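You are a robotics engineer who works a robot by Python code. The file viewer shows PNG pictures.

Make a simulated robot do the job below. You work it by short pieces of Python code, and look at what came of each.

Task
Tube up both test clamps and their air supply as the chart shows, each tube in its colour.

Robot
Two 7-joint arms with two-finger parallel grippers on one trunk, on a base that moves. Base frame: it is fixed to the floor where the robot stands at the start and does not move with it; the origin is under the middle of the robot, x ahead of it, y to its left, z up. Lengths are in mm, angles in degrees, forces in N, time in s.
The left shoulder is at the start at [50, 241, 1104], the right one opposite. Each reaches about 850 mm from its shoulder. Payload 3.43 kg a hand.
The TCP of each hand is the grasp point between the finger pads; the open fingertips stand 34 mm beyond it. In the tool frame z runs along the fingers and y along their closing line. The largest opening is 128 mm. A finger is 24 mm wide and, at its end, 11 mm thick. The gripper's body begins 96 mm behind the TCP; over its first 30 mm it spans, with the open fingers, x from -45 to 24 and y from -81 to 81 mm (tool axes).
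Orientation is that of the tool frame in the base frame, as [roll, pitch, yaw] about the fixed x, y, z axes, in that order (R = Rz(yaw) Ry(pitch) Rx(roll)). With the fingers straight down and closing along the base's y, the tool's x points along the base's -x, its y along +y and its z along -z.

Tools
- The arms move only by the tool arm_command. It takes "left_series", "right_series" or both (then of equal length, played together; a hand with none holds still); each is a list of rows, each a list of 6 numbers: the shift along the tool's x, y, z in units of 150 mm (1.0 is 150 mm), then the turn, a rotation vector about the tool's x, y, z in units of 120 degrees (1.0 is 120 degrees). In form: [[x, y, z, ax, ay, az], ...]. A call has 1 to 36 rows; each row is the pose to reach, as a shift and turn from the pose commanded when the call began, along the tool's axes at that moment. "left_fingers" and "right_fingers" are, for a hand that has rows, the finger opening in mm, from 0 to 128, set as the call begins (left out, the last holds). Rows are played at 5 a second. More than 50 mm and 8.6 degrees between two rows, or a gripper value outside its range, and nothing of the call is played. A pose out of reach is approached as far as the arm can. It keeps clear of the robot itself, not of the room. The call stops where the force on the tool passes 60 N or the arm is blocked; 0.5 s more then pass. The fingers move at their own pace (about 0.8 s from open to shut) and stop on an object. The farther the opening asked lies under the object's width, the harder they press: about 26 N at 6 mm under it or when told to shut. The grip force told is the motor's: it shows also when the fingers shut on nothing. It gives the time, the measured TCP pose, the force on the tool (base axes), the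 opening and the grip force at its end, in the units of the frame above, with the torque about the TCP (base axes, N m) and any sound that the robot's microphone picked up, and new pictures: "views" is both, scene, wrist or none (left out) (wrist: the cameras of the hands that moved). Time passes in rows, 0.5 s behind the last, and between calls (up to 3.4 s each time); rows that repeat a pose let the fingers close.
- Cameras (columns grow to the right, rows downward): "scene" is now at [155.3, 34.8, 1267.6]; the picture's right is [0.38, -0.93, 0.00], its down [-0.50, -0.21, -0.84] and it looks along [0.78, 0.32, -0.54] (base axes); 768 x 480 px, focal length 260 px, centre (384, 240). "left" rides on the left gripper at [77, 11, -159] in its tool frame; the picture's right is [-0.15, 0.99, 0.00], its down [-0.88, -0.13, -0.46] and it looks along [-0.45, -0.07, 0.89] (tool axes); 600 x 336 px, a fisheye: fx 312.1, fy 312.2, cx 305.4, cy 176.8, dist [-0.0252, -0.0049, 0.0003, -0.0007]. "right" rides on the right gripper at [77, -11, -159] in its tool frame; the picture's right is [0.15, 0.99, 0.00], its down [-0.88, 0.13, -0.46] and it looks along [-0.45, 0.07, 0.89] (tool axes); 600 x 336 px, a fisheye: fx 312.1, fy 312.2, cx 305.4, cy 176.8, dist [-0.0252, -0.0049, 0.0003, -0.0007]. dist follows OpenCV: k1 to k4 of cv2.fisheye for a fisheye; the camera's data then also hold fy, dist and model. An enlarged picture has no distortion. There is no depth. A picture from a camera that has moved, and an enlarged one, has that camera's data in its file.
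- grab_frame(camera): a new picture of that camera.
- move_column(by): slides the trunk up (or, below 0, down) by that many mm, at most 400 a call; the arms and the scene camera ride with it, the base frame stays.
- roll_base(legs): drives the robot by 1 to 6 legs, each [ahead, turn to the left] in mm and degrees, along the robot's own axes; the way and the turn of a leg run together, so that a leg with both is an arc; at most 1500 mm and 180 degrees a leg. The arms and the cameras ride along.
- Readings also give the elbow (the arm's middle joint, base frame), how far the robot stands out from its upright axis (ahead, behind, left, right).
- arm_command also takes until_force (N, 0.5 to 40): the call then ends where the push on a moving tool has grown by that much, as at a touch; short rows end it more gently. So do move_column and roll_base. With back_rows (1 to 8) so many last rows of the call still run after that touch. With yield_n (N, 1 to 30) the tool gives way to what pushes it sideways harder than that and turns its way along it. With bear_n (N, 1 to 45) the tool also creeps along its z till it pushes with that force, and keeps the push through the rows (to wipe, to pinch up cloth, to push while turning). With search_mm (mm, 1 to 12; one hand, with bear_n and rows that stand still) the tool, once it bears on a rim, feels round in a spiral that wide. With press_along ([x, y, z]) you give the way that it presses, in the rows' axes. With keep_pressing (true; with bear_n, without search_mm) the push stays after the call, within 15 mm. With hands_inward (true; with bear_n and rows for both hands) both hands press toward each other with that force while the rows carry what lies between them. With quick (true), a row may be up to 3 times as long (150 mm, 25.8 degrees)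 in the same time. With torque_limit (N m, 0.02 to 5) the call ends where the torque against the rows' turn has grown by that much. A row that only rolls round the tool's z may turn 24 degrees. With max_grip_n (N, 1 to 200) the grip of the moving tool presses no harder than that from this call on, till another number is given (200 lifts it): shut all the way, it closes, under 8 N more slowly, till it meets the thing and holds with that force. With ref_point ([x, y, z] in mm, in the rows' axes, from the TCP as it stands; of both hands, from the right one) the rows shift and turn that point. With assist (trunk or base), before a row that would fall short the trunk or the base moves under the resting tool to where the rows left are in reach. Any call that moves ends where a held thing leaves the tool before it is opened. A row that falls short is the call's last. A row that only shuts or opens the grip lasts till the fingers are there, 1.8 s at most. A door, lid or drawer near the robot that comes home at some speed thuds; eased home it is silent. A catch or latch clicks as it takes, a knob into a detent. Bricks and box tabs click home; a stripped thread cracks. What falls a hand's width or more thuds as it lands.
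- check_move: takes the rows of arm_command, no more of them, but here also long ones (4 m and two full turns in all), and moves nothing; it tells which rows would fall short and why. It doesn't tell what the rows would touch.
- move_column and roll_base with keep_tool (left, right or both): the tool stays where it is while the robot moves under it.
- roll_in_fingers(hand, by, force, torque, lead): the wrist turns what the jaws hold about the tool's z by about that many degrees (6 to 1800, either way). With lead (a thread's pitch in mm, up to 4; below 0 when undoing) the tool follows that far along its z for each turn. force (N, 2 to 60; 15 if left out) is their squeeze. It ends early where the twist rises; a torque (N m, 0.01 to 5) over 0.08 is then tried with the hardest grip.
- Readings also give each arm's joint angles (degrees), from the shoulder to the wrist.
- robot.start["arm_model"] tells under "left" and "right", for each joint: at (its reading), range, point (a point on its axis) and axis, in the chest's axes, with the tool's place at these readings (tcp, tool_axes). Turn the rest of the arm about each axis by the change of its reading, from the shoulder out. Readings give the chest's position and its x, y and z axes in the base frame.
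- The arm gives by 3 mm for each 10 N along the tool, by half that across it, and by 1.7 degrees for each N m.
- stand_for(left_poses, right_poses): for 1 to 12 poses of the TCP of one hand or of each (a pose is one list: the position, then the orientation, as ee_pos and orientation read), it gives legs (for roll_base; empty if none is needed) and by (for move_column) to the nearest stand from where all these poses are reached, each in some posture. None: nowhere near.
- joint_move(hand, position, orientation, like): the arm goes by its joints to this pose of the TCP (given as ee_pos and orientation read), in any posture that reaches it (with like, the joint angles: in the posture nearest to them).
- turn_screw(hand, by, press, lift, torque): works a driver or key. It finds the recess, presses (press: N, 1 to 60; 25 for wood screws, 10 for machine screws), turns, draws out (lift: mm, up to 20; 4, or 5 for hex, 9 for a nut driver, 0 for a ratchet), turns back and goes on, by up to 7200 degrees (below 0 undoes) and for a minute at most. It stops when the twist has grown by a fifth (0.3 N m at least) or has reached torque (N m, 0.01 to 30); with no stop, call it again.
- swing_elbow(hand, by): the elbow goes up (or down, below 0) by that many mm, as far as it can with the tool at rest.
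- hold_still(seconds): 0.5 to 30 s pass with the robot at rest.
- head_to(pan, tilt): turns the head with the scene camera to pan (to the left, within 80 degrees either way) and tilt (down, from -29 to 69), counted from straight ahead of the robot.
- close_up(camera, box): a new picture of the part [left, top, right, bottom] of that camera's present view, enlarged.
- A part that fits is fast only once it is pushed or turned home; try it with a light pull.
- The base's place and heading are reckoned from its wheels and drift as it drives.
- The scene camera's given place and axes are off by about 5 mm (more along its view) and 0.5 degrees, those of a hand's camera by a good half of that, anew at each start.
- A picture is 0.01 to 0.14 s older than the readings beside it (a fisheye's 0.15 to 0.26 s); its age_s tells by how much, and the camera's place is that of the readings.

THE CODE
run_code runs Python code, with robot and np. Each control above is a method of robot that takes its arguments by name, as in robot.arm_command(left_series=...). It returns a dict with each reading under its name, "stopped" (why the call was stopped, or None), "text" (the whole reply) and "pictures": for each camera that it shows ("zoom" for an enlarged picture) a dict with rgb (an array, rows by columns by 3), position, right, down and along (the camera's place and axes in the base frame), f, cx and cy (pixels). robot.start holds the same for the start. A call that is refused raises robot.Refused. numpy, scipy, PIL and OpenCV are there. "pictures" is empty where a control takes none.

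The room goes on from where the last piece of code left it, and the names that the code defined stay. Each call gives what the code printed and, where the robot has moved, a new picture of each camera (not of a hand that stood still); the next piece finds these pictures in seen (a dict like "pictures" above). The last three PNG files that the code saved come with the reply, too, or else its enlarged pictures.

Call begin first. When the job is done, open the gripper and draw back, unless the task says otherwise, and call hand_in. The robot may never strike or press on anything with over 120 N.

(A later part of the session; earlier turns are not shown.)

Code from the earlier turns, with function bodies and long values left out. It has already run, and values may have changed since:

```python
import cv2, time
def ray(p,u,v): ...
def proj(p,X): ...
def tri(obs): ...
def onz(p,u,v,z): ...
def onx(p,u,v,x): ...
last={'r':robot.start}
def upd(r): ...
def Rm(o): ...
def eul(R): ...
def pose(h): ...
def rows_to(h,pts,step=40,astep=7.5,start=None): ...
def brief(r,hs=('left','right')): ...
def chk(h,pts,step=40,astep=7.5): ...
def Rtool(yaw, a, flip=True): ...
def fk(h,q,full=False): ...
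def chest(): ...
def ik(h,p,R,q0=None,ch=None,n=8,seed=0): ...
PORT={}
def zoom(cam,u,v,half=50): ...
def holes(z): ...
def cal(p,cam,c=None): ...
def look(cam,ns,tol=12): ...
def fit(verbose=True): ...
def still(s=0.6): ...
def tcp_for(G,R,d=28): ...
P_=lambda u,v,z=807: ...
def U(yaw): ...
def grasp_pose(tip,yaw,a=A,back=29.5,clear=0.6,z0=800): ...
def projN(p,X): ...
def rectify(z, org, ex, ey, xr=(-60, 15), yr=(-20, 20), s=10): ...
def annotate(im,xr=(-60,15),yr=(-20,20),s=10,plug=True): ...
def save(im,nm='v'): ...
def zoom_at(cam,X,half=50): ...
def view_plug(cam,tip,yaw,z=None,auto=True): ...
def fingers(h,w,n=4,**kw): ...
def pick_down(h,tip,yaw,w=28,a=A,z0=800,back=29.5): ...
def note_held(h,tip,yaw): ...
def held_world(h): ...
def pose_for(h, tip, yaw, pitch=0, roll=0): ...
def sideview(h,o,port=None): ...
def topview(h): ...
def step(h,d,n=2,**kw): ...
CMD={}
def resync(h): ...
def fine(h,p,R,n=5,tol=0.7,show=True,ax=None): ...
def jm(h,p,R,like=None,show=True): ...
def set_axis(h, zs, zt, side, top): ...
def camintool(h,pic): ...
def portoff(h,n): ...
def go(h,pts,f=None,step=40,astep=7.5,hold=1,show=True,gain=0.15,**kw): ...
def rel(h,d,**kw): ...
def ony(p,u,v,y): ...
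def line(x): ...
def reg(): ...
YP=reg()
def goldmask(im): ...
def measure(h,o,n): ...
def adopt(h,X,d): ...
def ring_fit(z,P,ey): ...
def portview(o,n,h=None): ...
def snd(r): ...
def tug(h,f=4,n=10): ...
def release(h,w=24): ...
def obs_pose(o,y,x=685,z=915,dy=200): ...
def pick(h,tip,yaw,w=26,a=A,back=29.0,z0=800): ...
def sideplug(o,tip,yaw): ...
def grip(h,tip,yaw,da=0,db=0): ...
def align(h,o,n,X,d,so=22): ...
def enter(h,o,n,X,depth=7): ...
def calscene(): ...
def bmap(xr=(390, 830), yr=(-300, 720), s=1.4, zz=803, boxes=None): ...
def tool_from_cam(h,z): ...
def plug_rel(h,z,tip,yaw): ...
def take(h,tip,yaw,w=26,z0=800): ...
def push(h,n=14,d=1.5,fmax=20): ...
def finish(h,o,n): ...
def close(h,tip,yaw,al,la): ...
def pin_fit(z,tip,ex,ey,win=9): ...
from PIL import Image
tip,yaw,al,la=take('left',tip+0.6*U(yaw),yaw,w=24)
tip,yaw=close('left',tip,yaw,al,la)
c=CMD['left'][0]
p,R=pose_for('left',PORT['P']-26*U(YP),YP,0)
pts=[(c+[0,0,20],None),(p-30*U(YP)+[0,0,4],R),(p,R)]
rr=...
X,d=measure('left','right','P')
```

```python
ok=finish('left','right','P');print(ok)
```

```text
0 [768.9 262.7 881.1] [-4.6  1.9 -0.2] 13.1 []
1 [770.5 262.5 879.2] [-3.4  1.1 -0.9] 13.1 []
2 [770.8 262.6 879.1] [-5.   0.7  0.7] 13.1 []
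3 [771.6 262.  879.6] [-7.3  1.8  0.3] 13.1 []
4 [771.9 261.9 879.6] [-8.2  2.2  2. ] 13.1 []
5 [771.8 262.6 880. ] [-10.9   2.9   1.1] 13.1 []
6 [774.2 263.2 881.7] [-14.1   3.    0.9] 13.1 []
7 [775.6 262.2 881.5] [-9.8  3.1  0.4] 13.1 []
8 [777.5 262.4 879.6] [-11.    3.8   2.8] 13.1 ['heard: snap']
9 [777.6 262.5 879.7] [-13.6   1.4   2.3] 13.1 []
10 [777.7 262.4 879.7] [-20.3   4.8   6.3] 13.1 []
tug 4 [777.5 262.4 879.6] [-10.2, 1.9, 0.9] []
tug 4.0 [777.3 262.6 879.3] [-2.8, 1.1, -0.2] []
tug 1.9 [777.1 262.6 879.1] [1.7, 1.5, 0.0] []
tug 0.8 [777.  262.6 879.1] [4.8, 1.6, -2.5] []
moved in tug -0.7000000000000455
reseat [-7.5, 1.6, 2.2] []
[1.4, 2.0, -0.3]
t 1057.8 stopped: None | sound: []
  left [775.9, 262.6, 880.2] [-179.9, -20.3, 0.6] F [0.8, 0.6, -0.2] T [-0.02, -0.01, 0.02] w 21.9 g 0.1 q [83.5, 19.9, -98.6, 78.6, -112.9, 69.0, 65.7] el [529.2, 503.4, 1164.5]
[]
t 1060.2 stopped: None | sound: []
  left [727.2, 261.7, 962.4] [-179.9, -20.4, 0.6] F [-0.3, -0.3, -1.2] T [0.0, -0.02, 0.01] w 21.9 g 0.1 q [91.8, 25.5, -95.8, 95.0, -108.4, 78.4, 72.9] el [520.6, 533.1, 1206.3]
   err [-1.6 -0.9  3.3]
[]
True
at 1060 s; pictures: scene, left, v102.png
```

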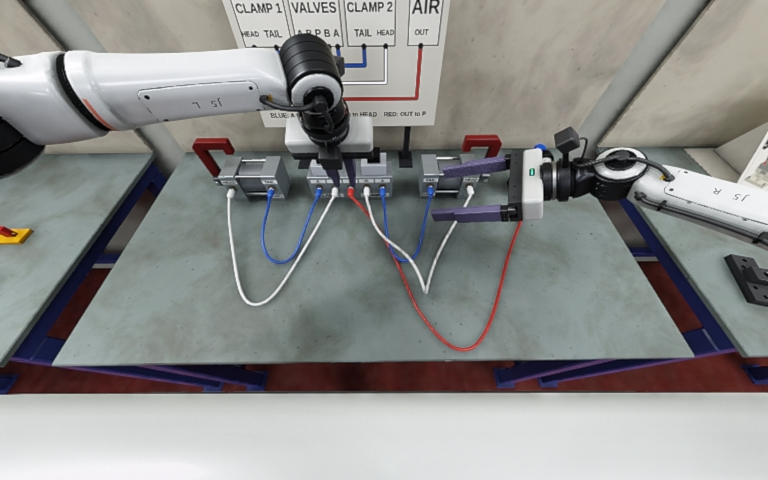

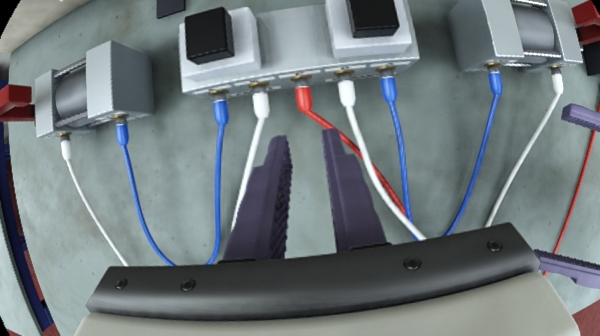

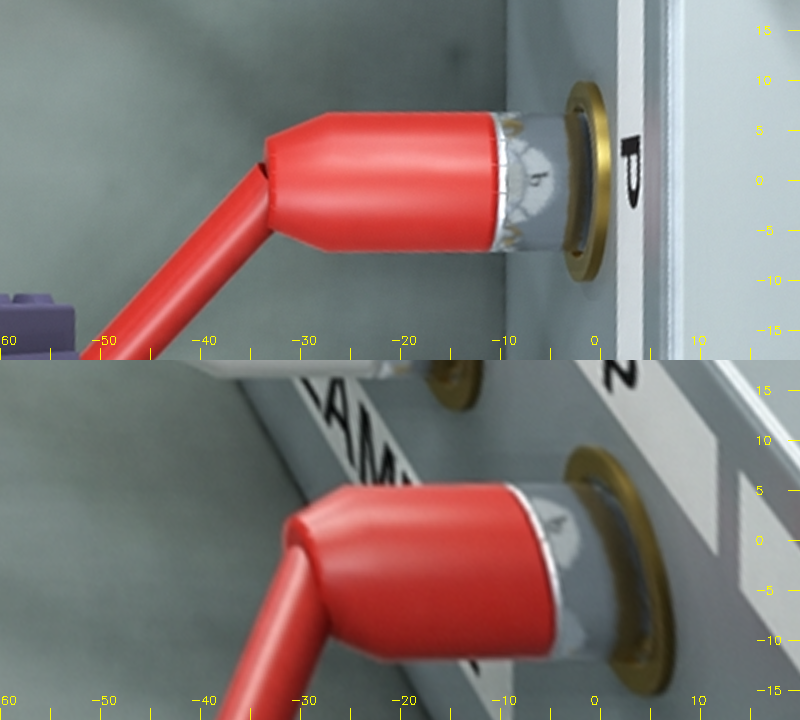

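```python
pr=[((660,-100,985),Rtool(55,45)),((660,-220,960),Rtool(0,20))]
rr=chk('right',pr)
if 'every row' in rr['text']:
    r=go('right',pr,f=26,step=25,astep=6,hold=3);print(snd(r))
go('left',[((640,380,1000),Rtool(-30,40))],step=25,astep=6)
bmap(xr=(390,850),yr=(-380,350),s=1.5,boxes=([280,130,600,370],[400,130,720,370]))
```

```text
every row is in reach
t 1064.7 stopped: None | sound: []
  right [658.3, -220.2, 957.2] [-179.9, -20.1, -0.1] F [-0.4, 0.1, 0.0] T [0.01, 0.03, 0.0] w 25.8 g 0.0 q [84.7, 78.1, -89.2, 110.4, -103.7, 69.4, 34.6] el [315.1, -365.0, 1201.8]
   err [-1.7 -0.2 -2.8]
[]
t 1066.7 stopped: None | sound: []
  left [638.6, 378.2, 1000.4] [179.9, -40.0, -30.1] F [-0.4, -0.7, -0.1] T [0.01, 0.0, -0.01] w 21.9 g 0.0 q [90.6, 72.3, -96.6, 133.1, -118.6, 52.3, 40.3] el [345.4, 705.8, 1205.8]
   err [-1.4 -1.8  0.4]
at 1067 s; pictures: scene, right, left, m103.png
```

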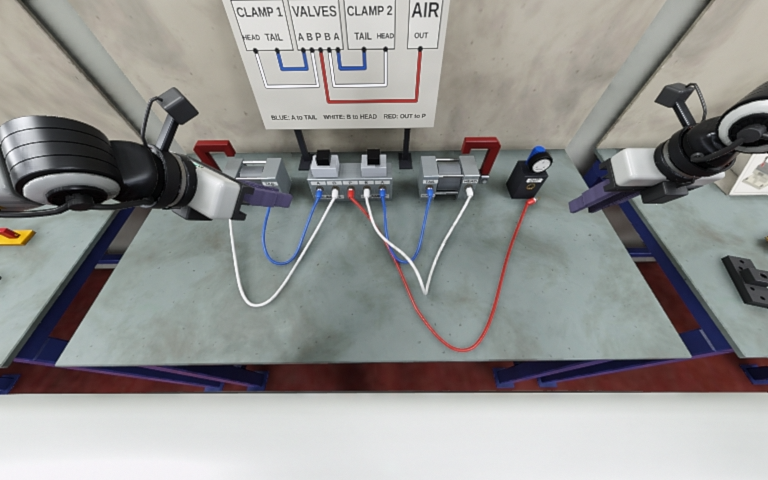

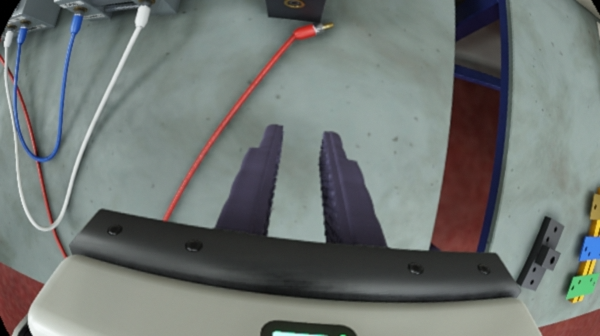

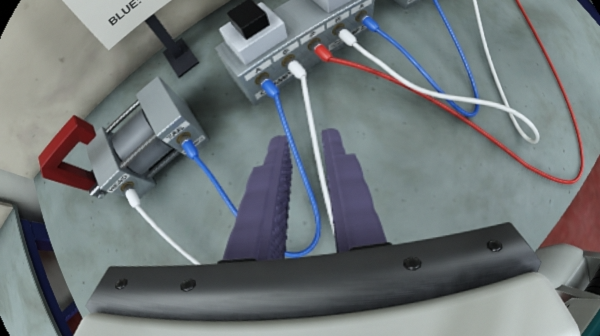

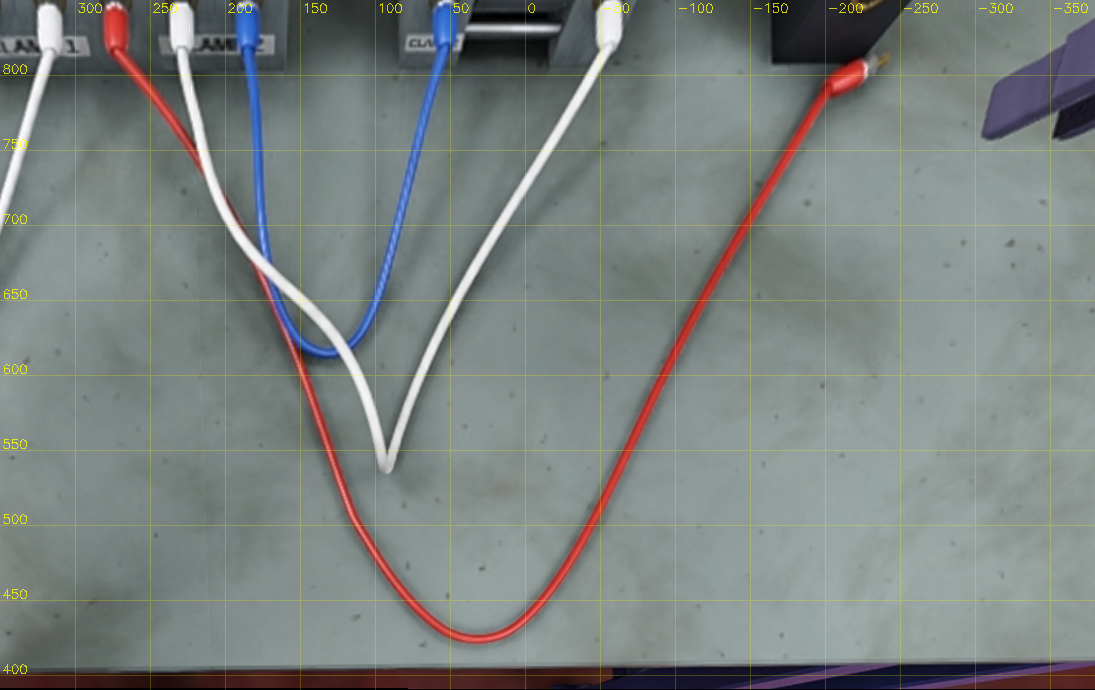

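```python
pr_=cal(seen['right'],'right');a=onz(pr_,293,38,805);b=onz(pr_,253,84,803);print(a,b)
gy=np.degrees(np.arctan2(*(a-b)[1::-1]));G=a-60*U(gy);G[2]=803;print(G,gy)
p,R=grasp_pose(G,gy,a=8,back=0)
pts=[(p+[0,0,50],R)]
rr=chk('right',pts)
if 'every row' in rr['text']:
    go('right',pts,f=22,step=18,astep=6,hold=3)
    z=zoom_at('right',G,90)
    save(annotate(rectify(z,G,U(gy),U(gy+90),(-40,70),(-40,25))[0],(-40,70),(-40,25),plug=False))
```

```text
[ 785.3 -198.1  805. ] [ 728.3 -162.4  803. ]
[ 734.5 -166.2  803. ] -32.0200280063335
every row is in reach
t 1068.7 stopped: None | sound: []
  right [729.6, -161.9, 885.7] [179.9, -8.0, -31.8] F [-1.0, 0.9, -0.7] T [0.04, 0.03, 0.02] w 22.0 g 0.0 q [79.6, 49.9, -90.3, 82.5, -103.1, 77.8, 66.2] el [440.6, -286.5, 1169.1]
   err [-0.9  1.8 -0.2]
at 1069 s; pictures: scene, right, v104.png
```

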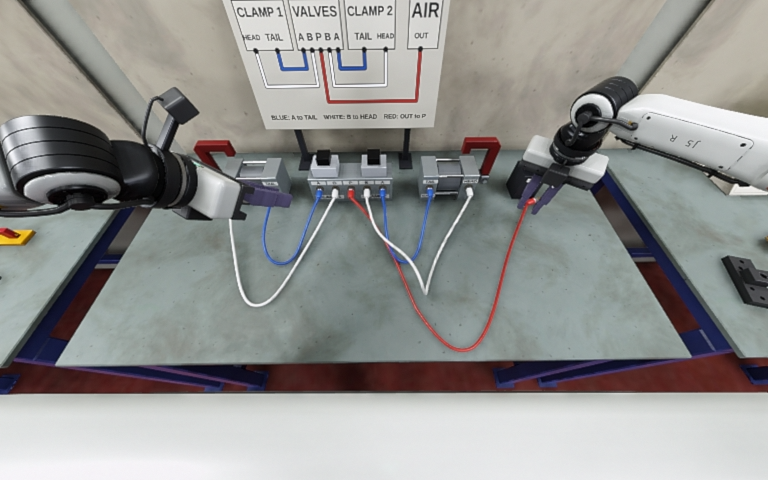

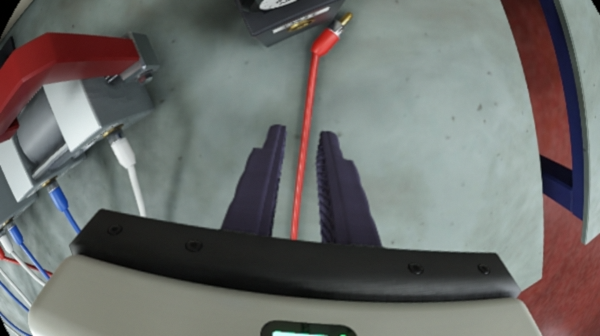

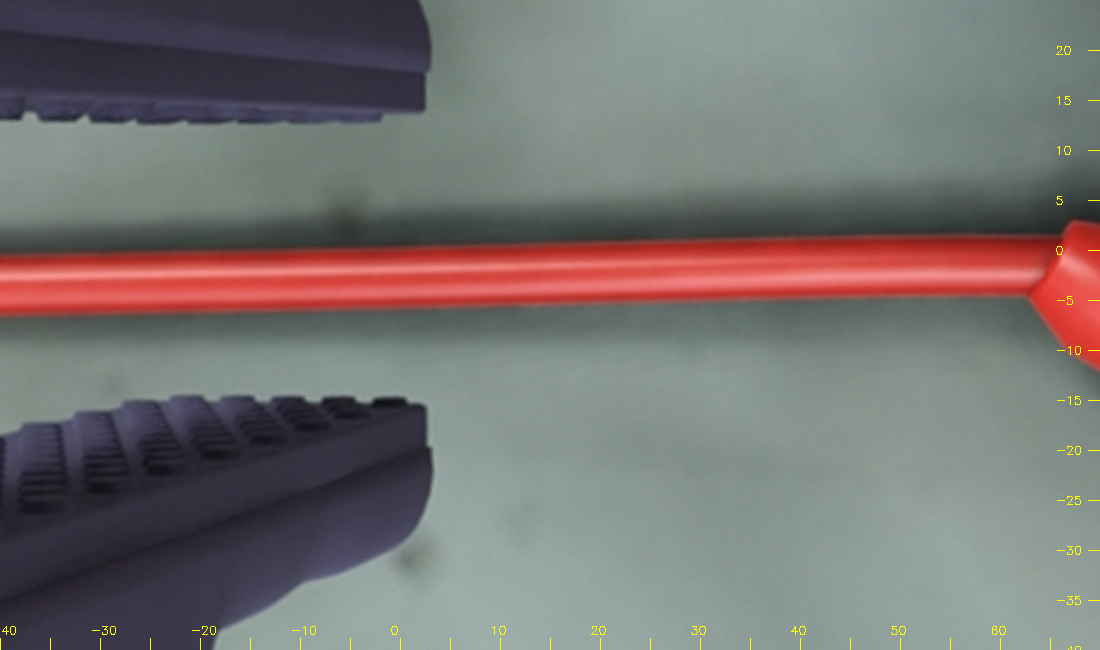

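```python
G=G-2.6*U(gy+90);gy=-30.7
p,R=pick('right',G,gy,w=20,a=6,back=0)
rel('right',[0,0,0.3],step=2,show=False)
fingers('right',0,8,max_grip_n=12)
c=CMD['right'][0]
pts=[(c+[-25,-8,4],None),(c+[-38,-35,35],None),((695,-240,915),Rtool(-33,4)),((697,-250,915),Rtool(-33,4))]
rr=chk('right',pts)
if 'every row' in rr['text'] and 3<last['r']['right_gripper_width']<8:
    r=go('right',pts,step=8,astep=4,hold=4);print(snd(r))
```

```text
t 1073.1 stopped: stopped in row 6 (right hand): the force on the tool changed by as much as was asked; the commanded pose now lies on the row's line, as far along as the tool got | sound: []
  right [730.6, -166.6, 834.5] [-180.0, -5.8, -30.8] F [-0.2, -0.4, 1.0] T [0.0, -0.02, -0.06] w 20.4 g 0.0 q [74.5, 47.6, -90.9, 76.1, -102.6, 72.7, 61.6] el [446.0, -281.0, 1143.3]
   err [0.6 0.  3.4]
touch dz [ 0.6  0.  -0.6]
t 1076.2 stopped: None | sound: []
  right [729.9, -167.3, 835.7] [-180.0, -5.8, -30.8] F [0.1, -0.2, 1.0] T [0.0, 0.01, 0.0] w 5.6 g 13.9 q [74.5, 47.7, -90.8, 76.3, -102.6, 72.9, 61.6] el [445.3, -278.5, 1148.1]
every row is in reach
t 1081.1 stopped: None | sound: []
  right [697.7, -252.0, 915.1] [179.9, -4.2, -32.9] F [-0.5, 0.4, -0.2] T [-0.01, 0.0, -0.02] w 5.6 g 13.5 q [80.4, 61.3, -86.5, 81.6, -97.3, 82.0, 53.5] el [396.6, -326.9, 1182.3]
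   err [ 0.7 -2.   0.1]
[]
at 1081 s; pictures: scene, right
```

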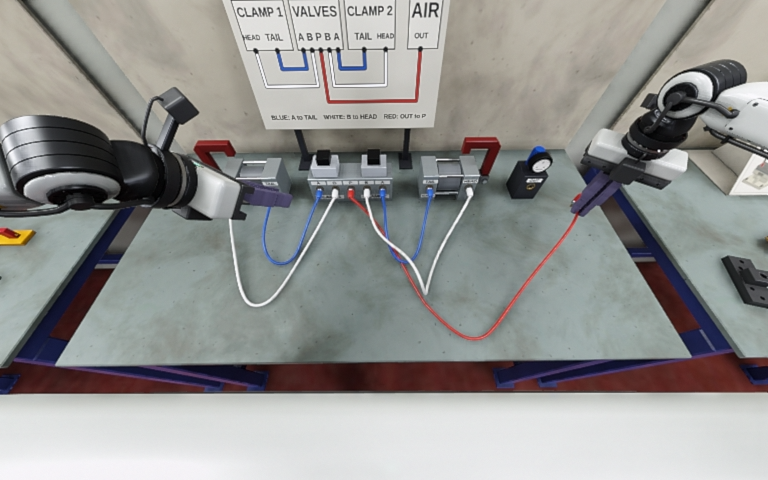

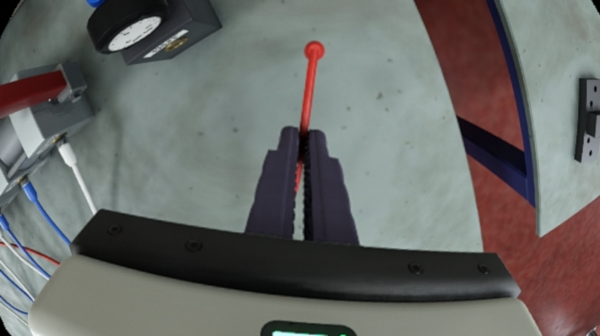

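```python
r=go('right',[((697,-250,880),None),((676,-238,863),None),((648,-222,838),Rtool(-36,4))],step=5,astep=3,hold=2);print(snd(r))
r=fingers('right',14,4);print(snd(r))
r=fingers('right',26,3);print(snd(r))
c=CMD['right'][0];r=go('right',[(c+[0,0,25],None),(c+[45,-30,55],Rtool(-33,18))],step=12,astep=5,hold=3);print(snd(r))
```

```text
t 1088.4 stopped: None | sound: []
  right [647.2, -223.2, 838.5] [180.0, -4.1, -35.9] F [-0.3, -0.2, -0.4] T [0.01, -0.03, -0.01] w 5.6 g 13.8 q [71.1, 64.8, -89.2, 93.1, -103.0, 72.6, 66.4] el [374.0, -336.9, 1160.6]
   err [-0.8 -1.2  0.5]
[]
t 1089.8 stopped: None | sound: []
  right [647.1, -223.1, 838.6] [180.0, -4.1, -35.9] F [0.6, 0.2, 0.1] T [-0.04, -0.01, 0.0] w 14.5 g 0.1 q [71.1, 64.8, -89.2, 93.1, -103.0, 72.6, 66.4] el [374.0, -336.9, 1160.6]
[]
t 1091.0 stopped: None | sound: []
  right [647.1, -223.1, 838.6] [180.0, -4.1, -35.9] F [1.0, 0.3, -0.4] T [-0.01, 0.0, -0.02] w 26.5 g 0.0 q [71.1, 64.8, -89.2, 93.1, -103.0, 72.6, 66.4] el [374.0, -336.9, 1160.6]
[]
t 1093.7 stopped: None | sound: []
  right [692.3, -253.3, 892.9] [-180.0, -17.8, -32.8] F [-0.1, -0.1, 0.1] T [0.0, -0.02, 0.01] w 26.5 g 0.0 q [76.6, 67.1, -89.1, 96.5, -113.2, 71.6, 66.9] el [369.3, -339.3, 1177.6]
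   err [-0.6 -1.1 -0.2]
[]
at 1094 s; pictures: scene, right
```

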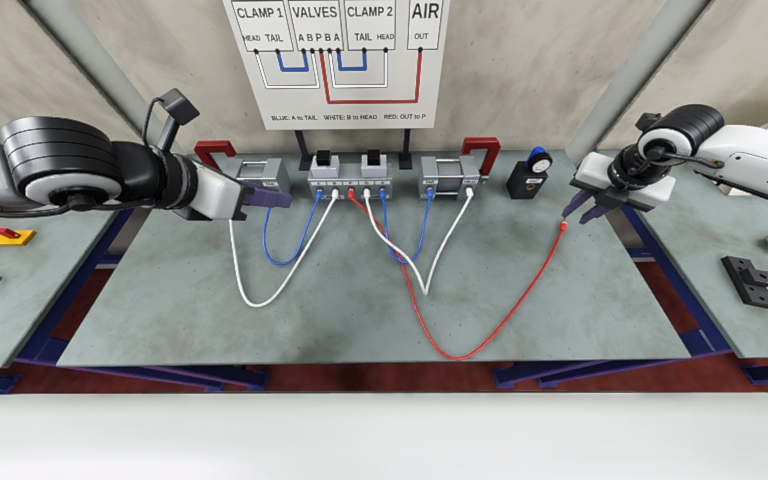

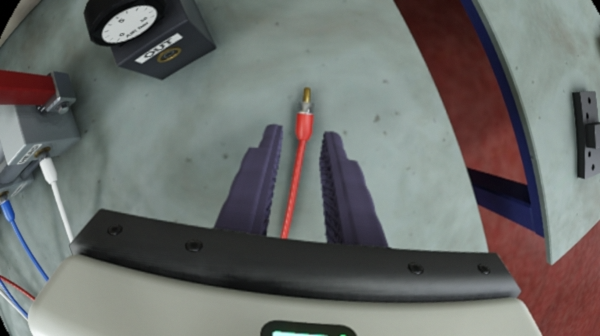

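```python
pl=cal(seen['right'],'right');t=onz(pl,307,88,806);b=onz(pl,303,139,807);yaw=np.degrees(np.arctan2(*(t-b)[1::-1]));print(t,b,yaw)
p,R=grasp_pose(t,yaw)
go('right',[(p+[0,0,40],R)],f=26,step=15,astep=5,hold=3)
tip,yaw,z=view_plug('right',t,yaw)
tip,yaw,al,la=take('right',tip,yaw,w=26)
```

```text
[ 740.7 -282.5  806. ] [ 702.5 -260.7  807. ] -29.698339311119476
t 1094.8 stopped: None | sound: []
  right [704.7, -262.1, 876.5] [-179.9, -19.8, -29.6] F [0.1, -0.8, 0.7] T [-0.03, -0.01, 0.02] w 26.5 g 0.1 q [74.5, 66.6, -89.7, 93.5, -115.2, 66.4, 63.0] el [371.0, -343.5, 1171.7]
   err [-0.3  0.  -0.2]
tip [ 740.5 -282.7  806. ] yaw -29.7
t 1099.0 stopped: stopped in row 7 (right hand): the force on the tool changed by as much as was asked; the commanded pose now lies on the row's line, as far along as the tool got | sound: []
  right [705.2, -262.3, 835.8] [-179.9, -20.2, -29.6] F [-0.3, -0.2, 0.9] T [-0.02, 0.01, 0.04] w 26.5 g 0.0 q [70.1, 64.4, -90.8, 90.5, -118.5, 61.5, 65.0] el [373.7, -335.1, 1155.6]
   err [-0.   0.3  3.7]
touch dz [-0.   0.3 -0.3]
tip [ 740.1 -282.1  806. ] yaw -29.2
rel 28.7 -2.3 0.5
at 1099 s; pictures: scene, right, v105.png, v106.png
```

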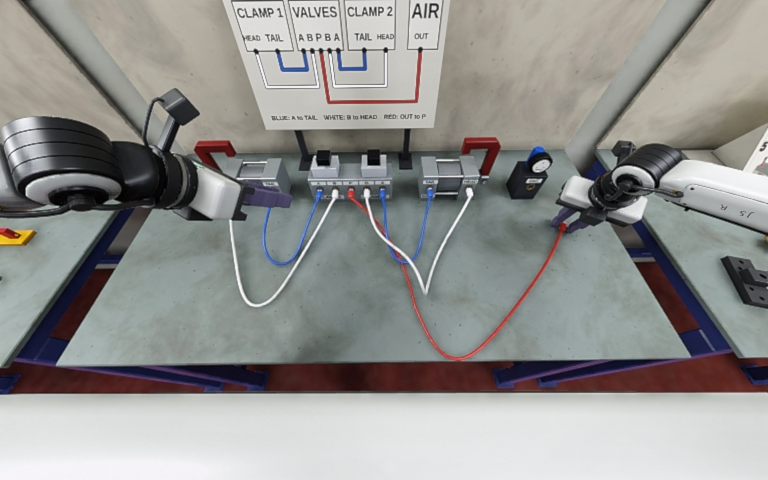

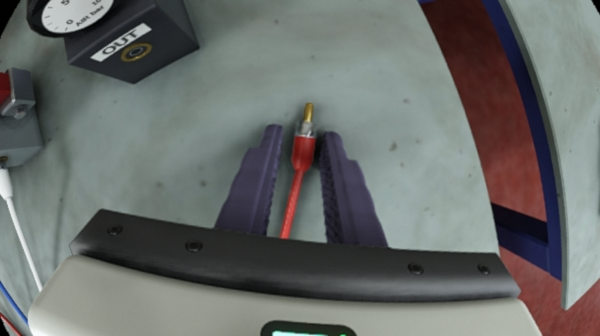

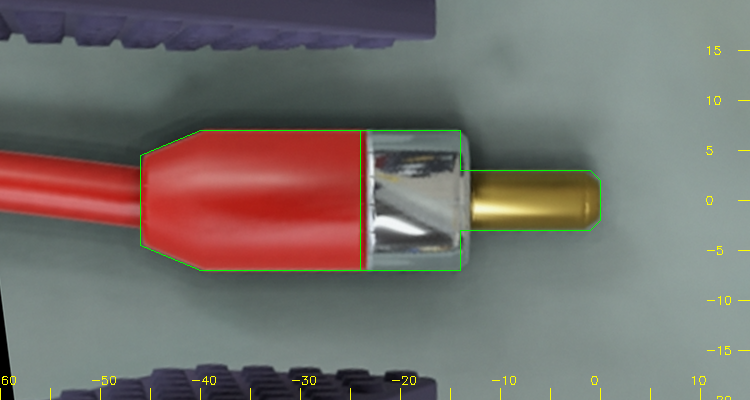

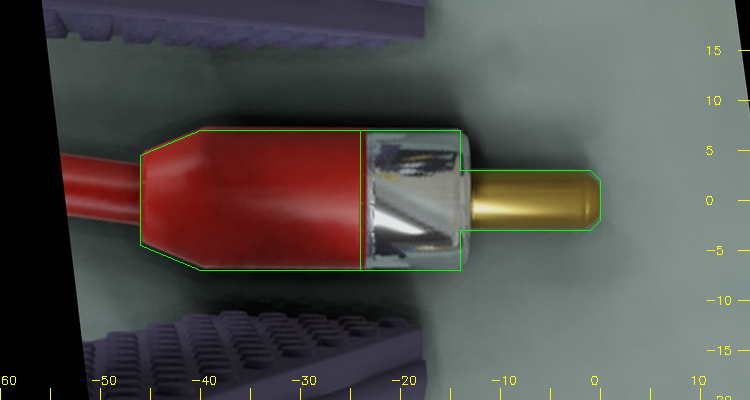

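```python
tip,yaw=close('right',tip,yaw,al,la)
c=CMD['right'][0];p,R=pose_for('right',PORT['OUT']-28*U(YP),YP,0)
pts=[(c+[0,0,20],None),(p-25*U(YP)+[0,0,4],R),(p,R)]
rr=chk('right',pts)
if 'every row' in rr['text'] and 11<last['r']['right_gripper_width']<15:
    r=go('right',pts,step=8,astep=4,hold=3,gain=0);print(snd(r))
    po,Ro=obs_pose('left',-196,x=680,dy=240,z=950)
    pl_=[((660,220,985),Rtool(-60,58)),(po,Ro)]
    rr=chk('left',pl_)
    if 'every row' in rr['text']:
        r=go('left',pl_,f=110,step=22,astep=6,hold=3);print(snd(r))
```

```text
t 1101.4 stopped: None | sound: []
  right [704.6, -263.0, 835.8] [-179.9, -20.2, -29.6] F [0.2, 0.0, 0.0] T [0.03, 0.03, -0.02] w 12.9 g 25.9 q [70.0, 64.6, -90.8, 90.7, -118.5, 61.4, 65.0] el [374.8, -338.2, 1157.4]
tip [ 740.5 -282.9  806. ] yaw -30.0
rel [28.9 -0.3 -0.2]
every row is in reach
t 1105.5 stopped: None | sound: []
  right [742.4, -195.3, 878.3] [179.8, -19.9, 0.7] F [-0.2, 0.5, 0.7] T [0.01, 0.03, 0.0] w 12.9 g 25.8 q [73.8, 60.1, -87.3, 89.1, -108.9, 61.4, 32.6] el [396.4, -323.6, 1163.6]
   err [ 1.1  1.5 -1. ]
[]
every row is in reach
t 1109.6 stopped: None | sound: []
  left [678.7, 41.0, 953.5] [-179.8, -65.2, -68.1] F [0.3, -0.2, 0.0] T [0.02, 0.02, 0.0] w 109.6 g 0.0 q [70.2, 23.2, -94.2, 96.4, -133.7, 16.9, 26.3] el [506.1, 521.9, 1106.7]
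   err [-1.3 -3.   3.5]
[]
at 1110 s; pictures: scene, right, left, v107.png
```

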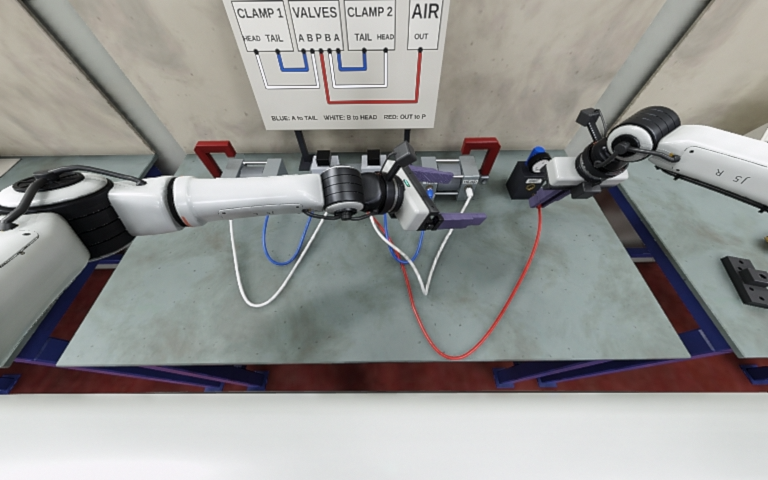

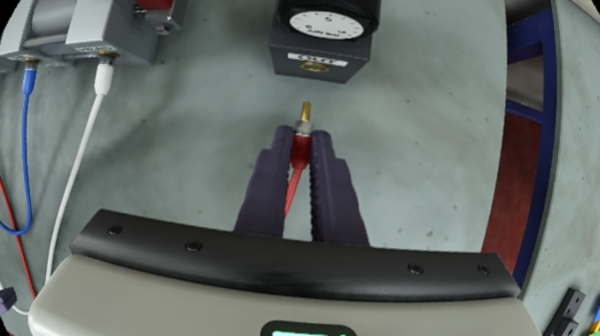

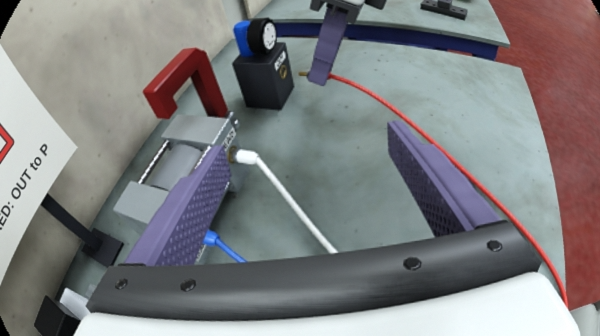

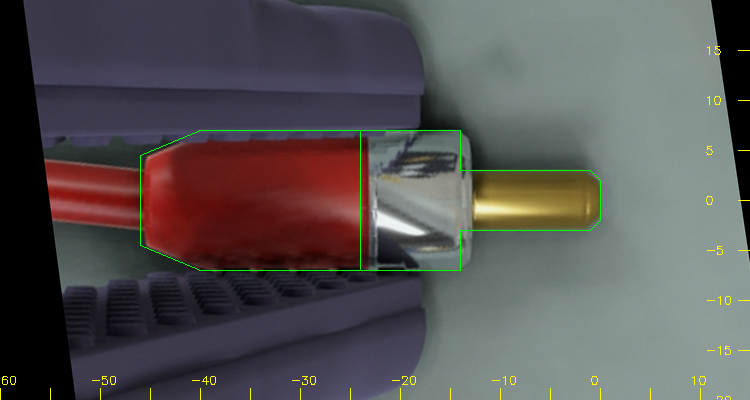

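```python
X,d=measure('right','left','OUT')
```

```text
right ring [-0.4 -0.4  6.  19.8] pin a,b,ang,w [-26.3   1.6   0.1   5.7]
left ring [ 2.6 -1.  11.7 24.9] pin a,b,ang,w [-24.6  -1.4  -0.5   6.8]
tip off (along,left,up) [-26.3   1.6  -0.2] pitch -0.4 yaw 0.1
at 1110 s; pictures: v108.png
```

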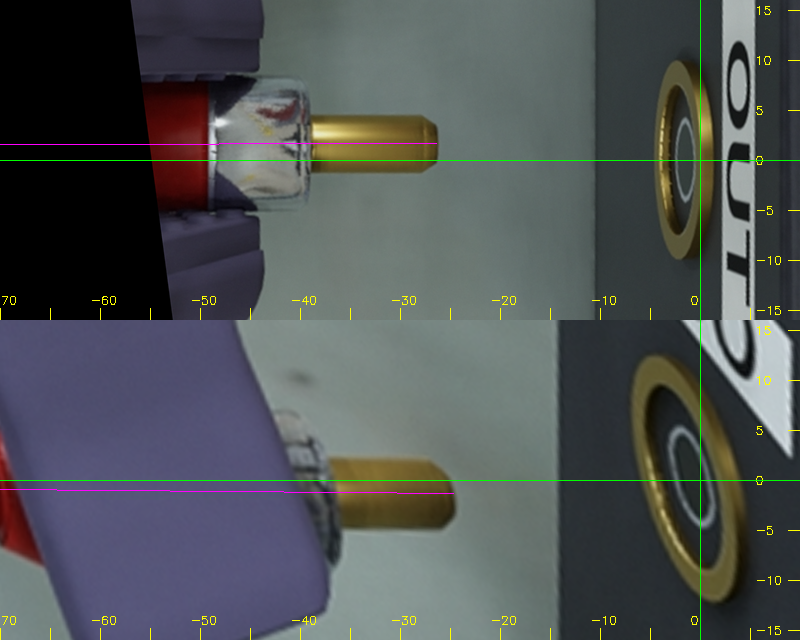

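```python
enter('right','left','OUT',X)
```

```text
t 1113.7 stopped: None | sound: []
  right [774.2, -197.1, 879.4] [180.0, -19.6, 0.8] F [-3.5, 1.8, -2.2] T [0.06, 0.16, 0.08] w 12.9 g 26.1 q [75.7, 54.7, -88.3, 79.5, -105.5, 61.3, 27.7] el [421.5, -305.3, 1162.6]
   err [-0.4  0.9 -0.1]
[]
at 1114 s; pictures: scene, right, v109.png
```

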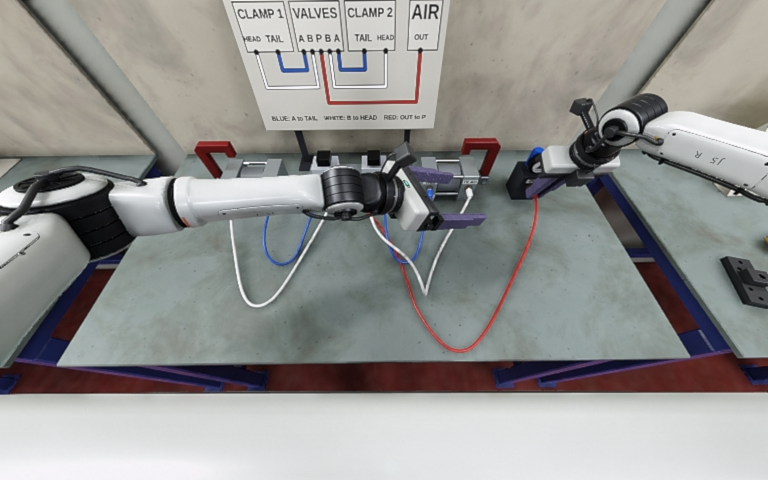

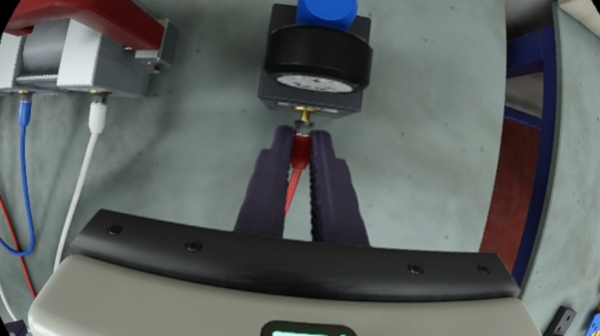

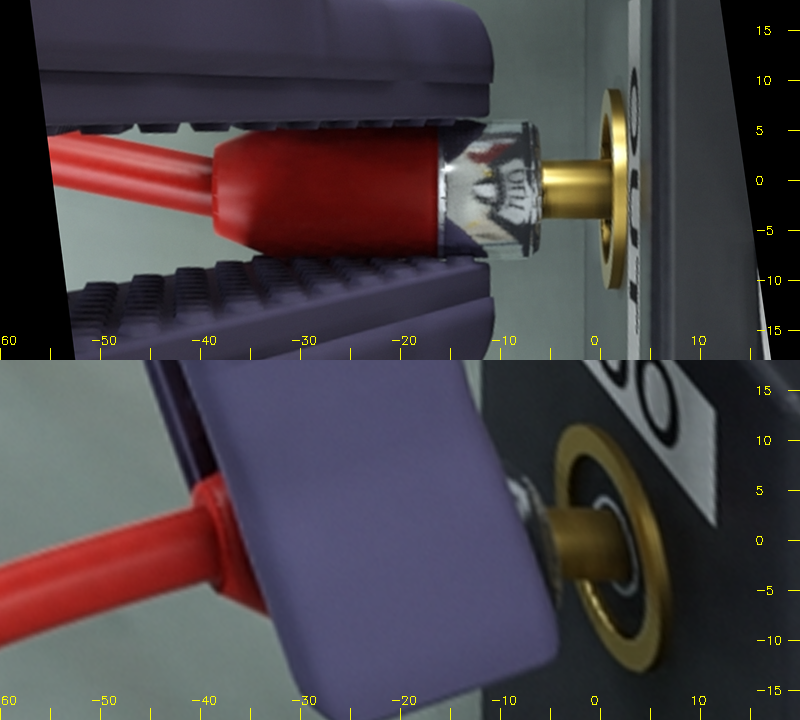

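```python
ok=finish('right','left','OUT');print(ok)
```

```text
0 [ 774.  -197.6  879.2] [-4.1  1.7 -0.3] 12.9 []
1 [ 774.3 -197.5  879.2] [-6.2  0.3  0.9] 12.9 []
2 [ 774.9 -197.1  881.7] [-9.2  1.5 -0.6] 12.9 []
3 [ 774.9 -197.1  881.7] [-9.6  1.1  0.4] 12.9 []
4 [ 776.6 -196.9  879.5] [-11.4   1.5  -0.6] 12.9 []
5 [ 776.9 -197.3  879.3] [-13.4   2.9   0.7] 12.9 []
6 [ 780.9 -197.2  879.1] [-11.    1.3   0. ] 12.9 ['heard: snap']
7 [ 780.9 -197.1  879. ] [-12.2   0.8   3.4] 12.9 []
8 [ 781.  -197.1  879.1] [-14.7  -0.6   3.2] 12.9 []
9 [ 781.1 -197.1  879.1] [-17.2   1.5   3. ] 12.9 []
10 [ 781.2 -197.1  879.2] [-21.9   2.    4.2] 12.9 []
tug 4 [ 781.  -197.   879.1] [-14.6, -0.6, 2.4] []
tug 4 [ 780.8 -197.   878.7] [-4.6, 0.1, -0.6] []
tug 2.4 [ 781.  -197.6  879.7] [-1.7, 0.3, -1.2] []
tug 1.6 [ 780.9 -197.6  879.6] [1.8, 0.2, -1.6] []
tug 0.8 [ 780.8 -197.6  879.5] [4.2, 0.0, -1.3] []
moved in tug -0.40000000000009095
reseat [-8.0, -0.4, 1.9] []
[2.0, -0.3, -1.6]
t 1132.9 stopped: None | sound: []
  right [779.6, -198.1, 879.1] [179.8, -20.1, 0.7] F [0.6, -0.3, 0.1] T [0.01, -0.03, 0.0] w 21.9 g 0.1 q [75.4, 54.0, -87.8, 78.6, -106.0, 60.9, 27.5] el [422.8, -304.9, 1158.7]
[]
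t 1135.4 stopped: None | sound: []
  right [731.5, -199.2, 960.1] [179.8, -20.1, 0.7] F [-0.7, 0.5, -0.2] T [-0.04, 0.07, 0.03] w 21.9 g 0.1 q [81.7, 64.4, -84.2, 95.4, -104.4, 71.5, 32.0] el [381.8, -335.9, 1190.1]
   err [ 0.4 -1.6  0.4]
[]
True
at 1135 s; pictures: scene, right, v110.png
```

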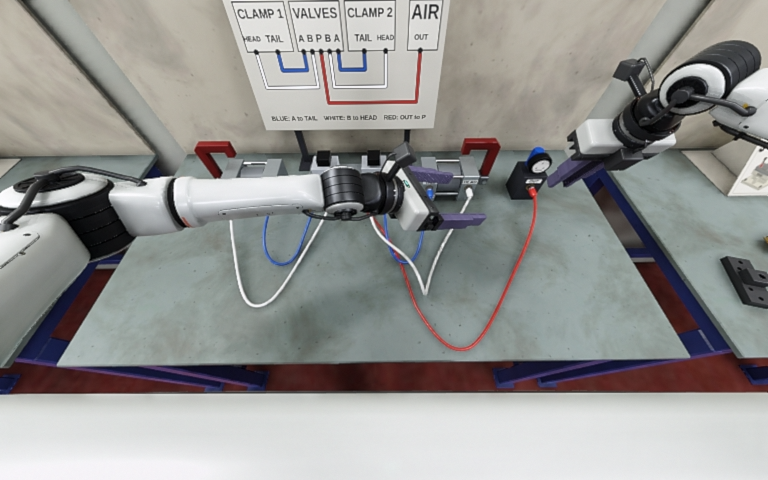

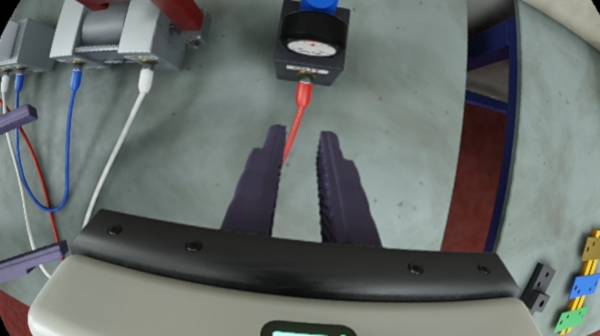

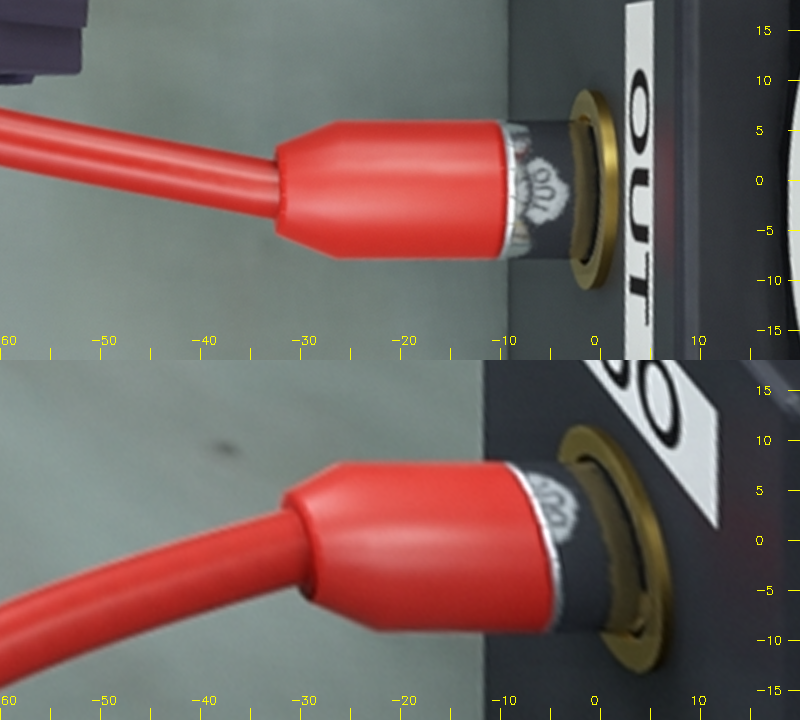

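```python
ims={}
def look(h,names):
    for n in names:
        P=PORT[n];z=zoom_at(h,P-18*U(YP),40)
        im=annotate(rectify(z,P,U(YP),U(YP+90),(-50,15),(-14,14))[0],(-50,15),(-14,14),plug=False);cv2.putText(im,n,(5,30),0,1,(0,255,0),2);ims[n]=im
for h,pts,names in [('left',[((670,200,1000),Rtool(-45,45)),((715,304,975),Rtool(0,20))],['A1','B1','P']),
                    ('left',[((715,510,975),Rtool(0,20))],['H1','T1']),
                    ('right',[((700,-150,990),Rtool(0,20)),((715,14,975),Rtool(0,20))],['T2','H2']),
                    ('right',[((715,195,975),Rtool(0,20))],['B2','A2'])]:
    rr=chk(h,pts)
    if 'every row' in rr['text']:
        r=go(h,pts,f=90,step=25,astep=6,hold=3,show=False);print(snd(r));look(h,names)
k=list(ims);print(k)
while len(k)%2:k.append(k[-1])
save(np.vstack([np.hstack([ims[a],ims[b]]) for a,b in zip(k[::2],k[1::2])]))
```

```text
every row is in reach
[]
every row is in reach
[]
every row is in reach
[]
every row is in reach
[]
['A1', 'B1', 'P', 'H1', 'T1', 'T2', 'H2', 'B2', 'A2']
at 1147 s; pictures: scene, right, left, v111.png
```

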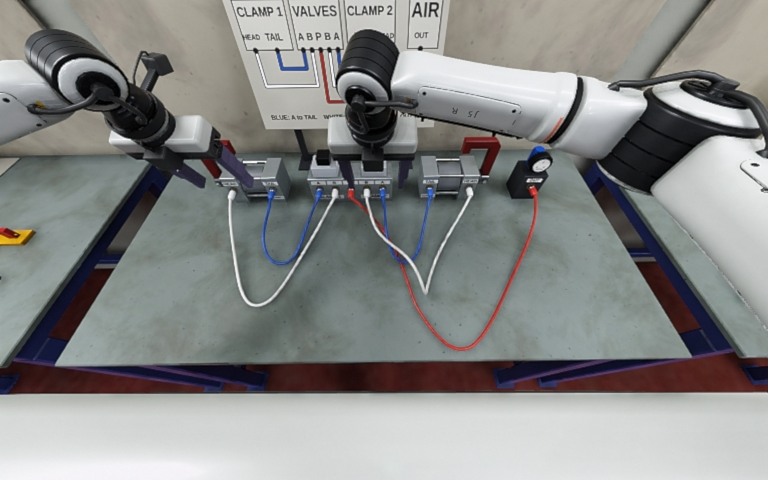

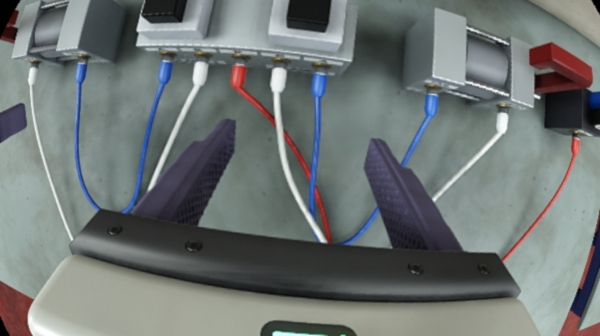

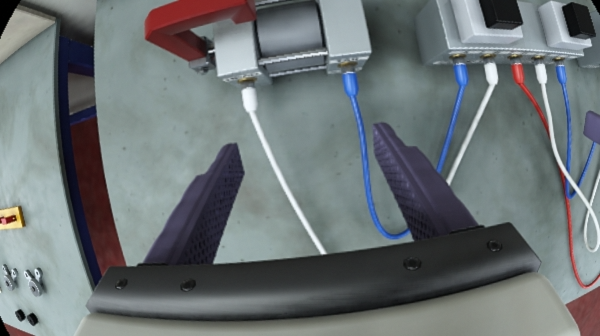

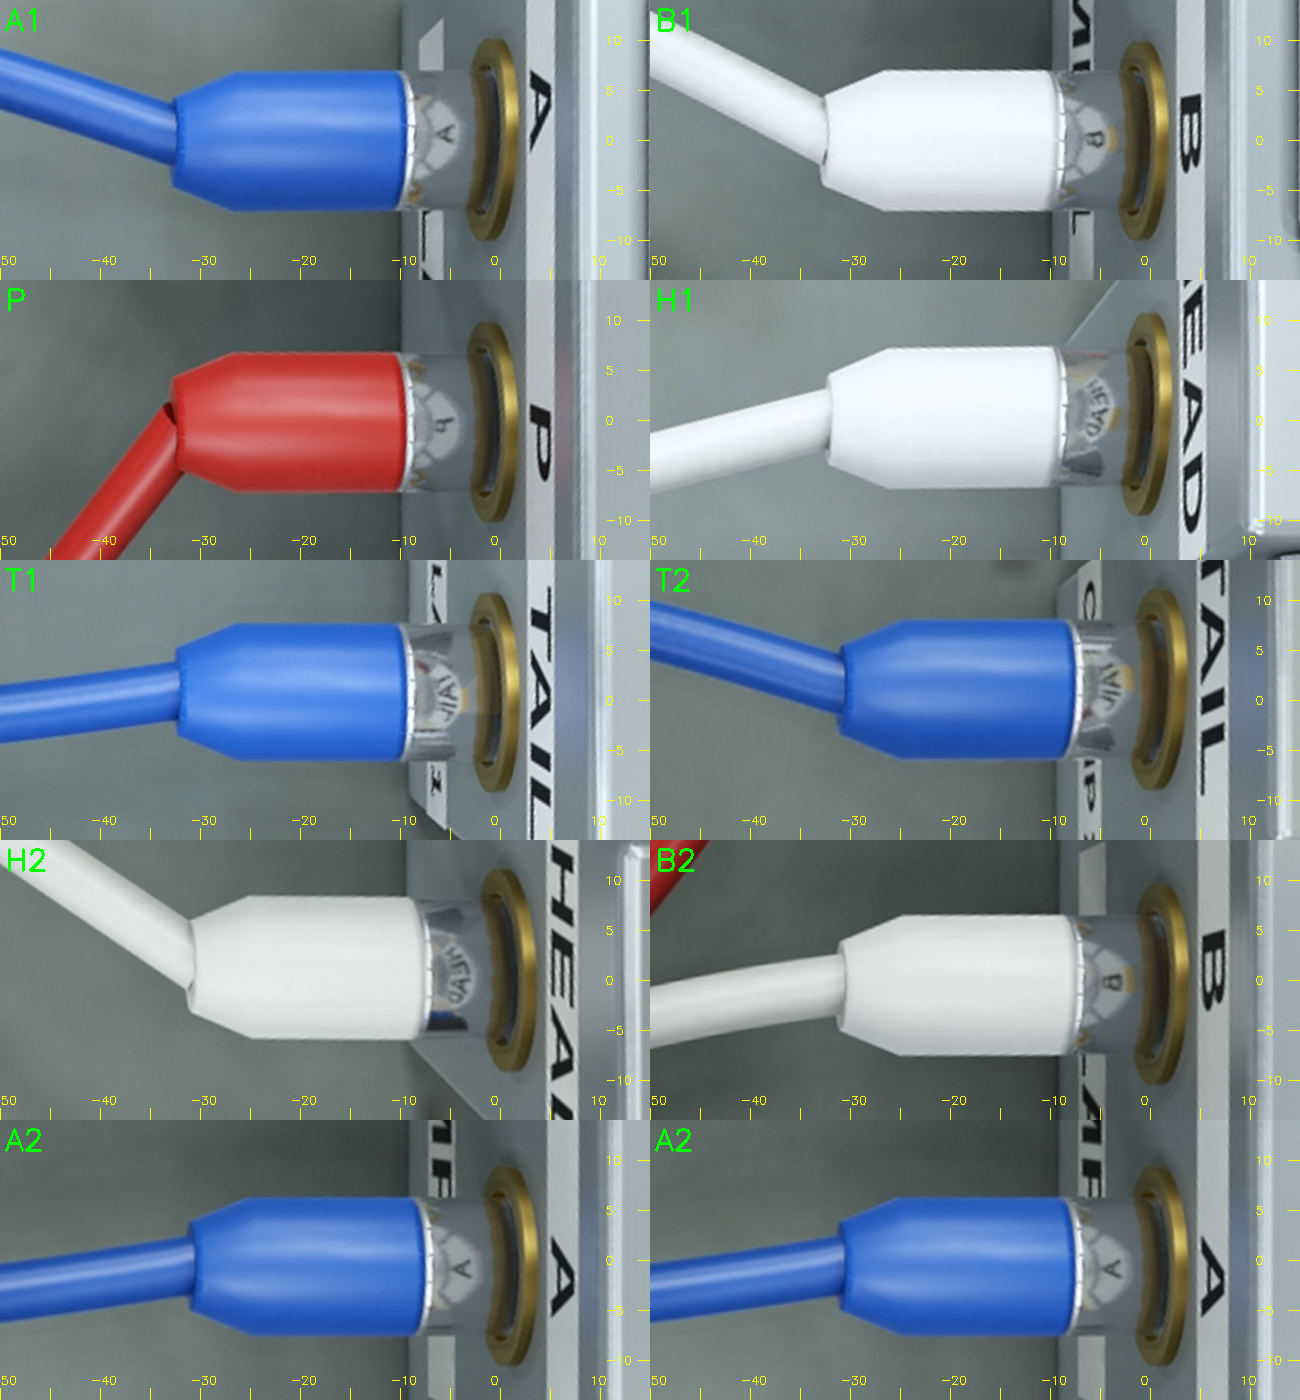

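```python
for h,pts in [('right',[((660,0,1040),Rtool(0,30)),((560,-280,1060),Rtool(10,40))]),('left',[((650,560,1040),Rtool(0,30)),((560,650,1060),Rtool(-10,40))])]:
    rr=chk(h,pts)
    if 'every row' in rr['text']:
        r=go(h,pts,f=110,step=25,astep=6,hold=3);print(snd(r))
r=upd(robot.head_to(pan=0,tilt=46))
r=still(3);print(snd(r))
zs=robot.close_up(camera='scene',box=[180,20,600,390])['pictures']['zoom'];Image.fromarray(zs['rgb']).resize((1229,768)).save('final1.png')
zs=robot.close_up(camera='scene',box=[280,170,480,290])['pictures']['zoom'];Image.fromarray(zs['rgb']).resize((1229,768)).save('final2.png')
```

```text
every row is in reach
t 1151.7 stopped: None | sound: []
  right [559.8, -280.9, 1057.9] [-179.9, -40.2, 10.0] F [-0.2, -1.0, 0.0] T [0.01, 0.01, 0.02] w 110.1 g 0.0 q [87.5, 115.9, -80.7, 128.1, -86.6, 54.7, 2.9] el [113.1, -351.5, 1212.8]
   err [-0.2 -0.9 -2.1]
[]
every row is in reach
t 1154.6 stopped: None | sound: []
  left [560.0, 650.5, 1058.3] [-179.7, -40.1, -10.2] F [-0.3, -1.0, -1.1] T [0.0, 0.0, 0.01] w 109.8 g 0.1 q [92.2, 116.1, -82.9, 125.3, -85.4, 57.8, -0.5] el [115.9, 701.6, 1196.9]
   err [ 0.   0.5 -1.7]
[]
[]
at 1159 s; pictures: scene, right, left, final1.png, final2.png
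```

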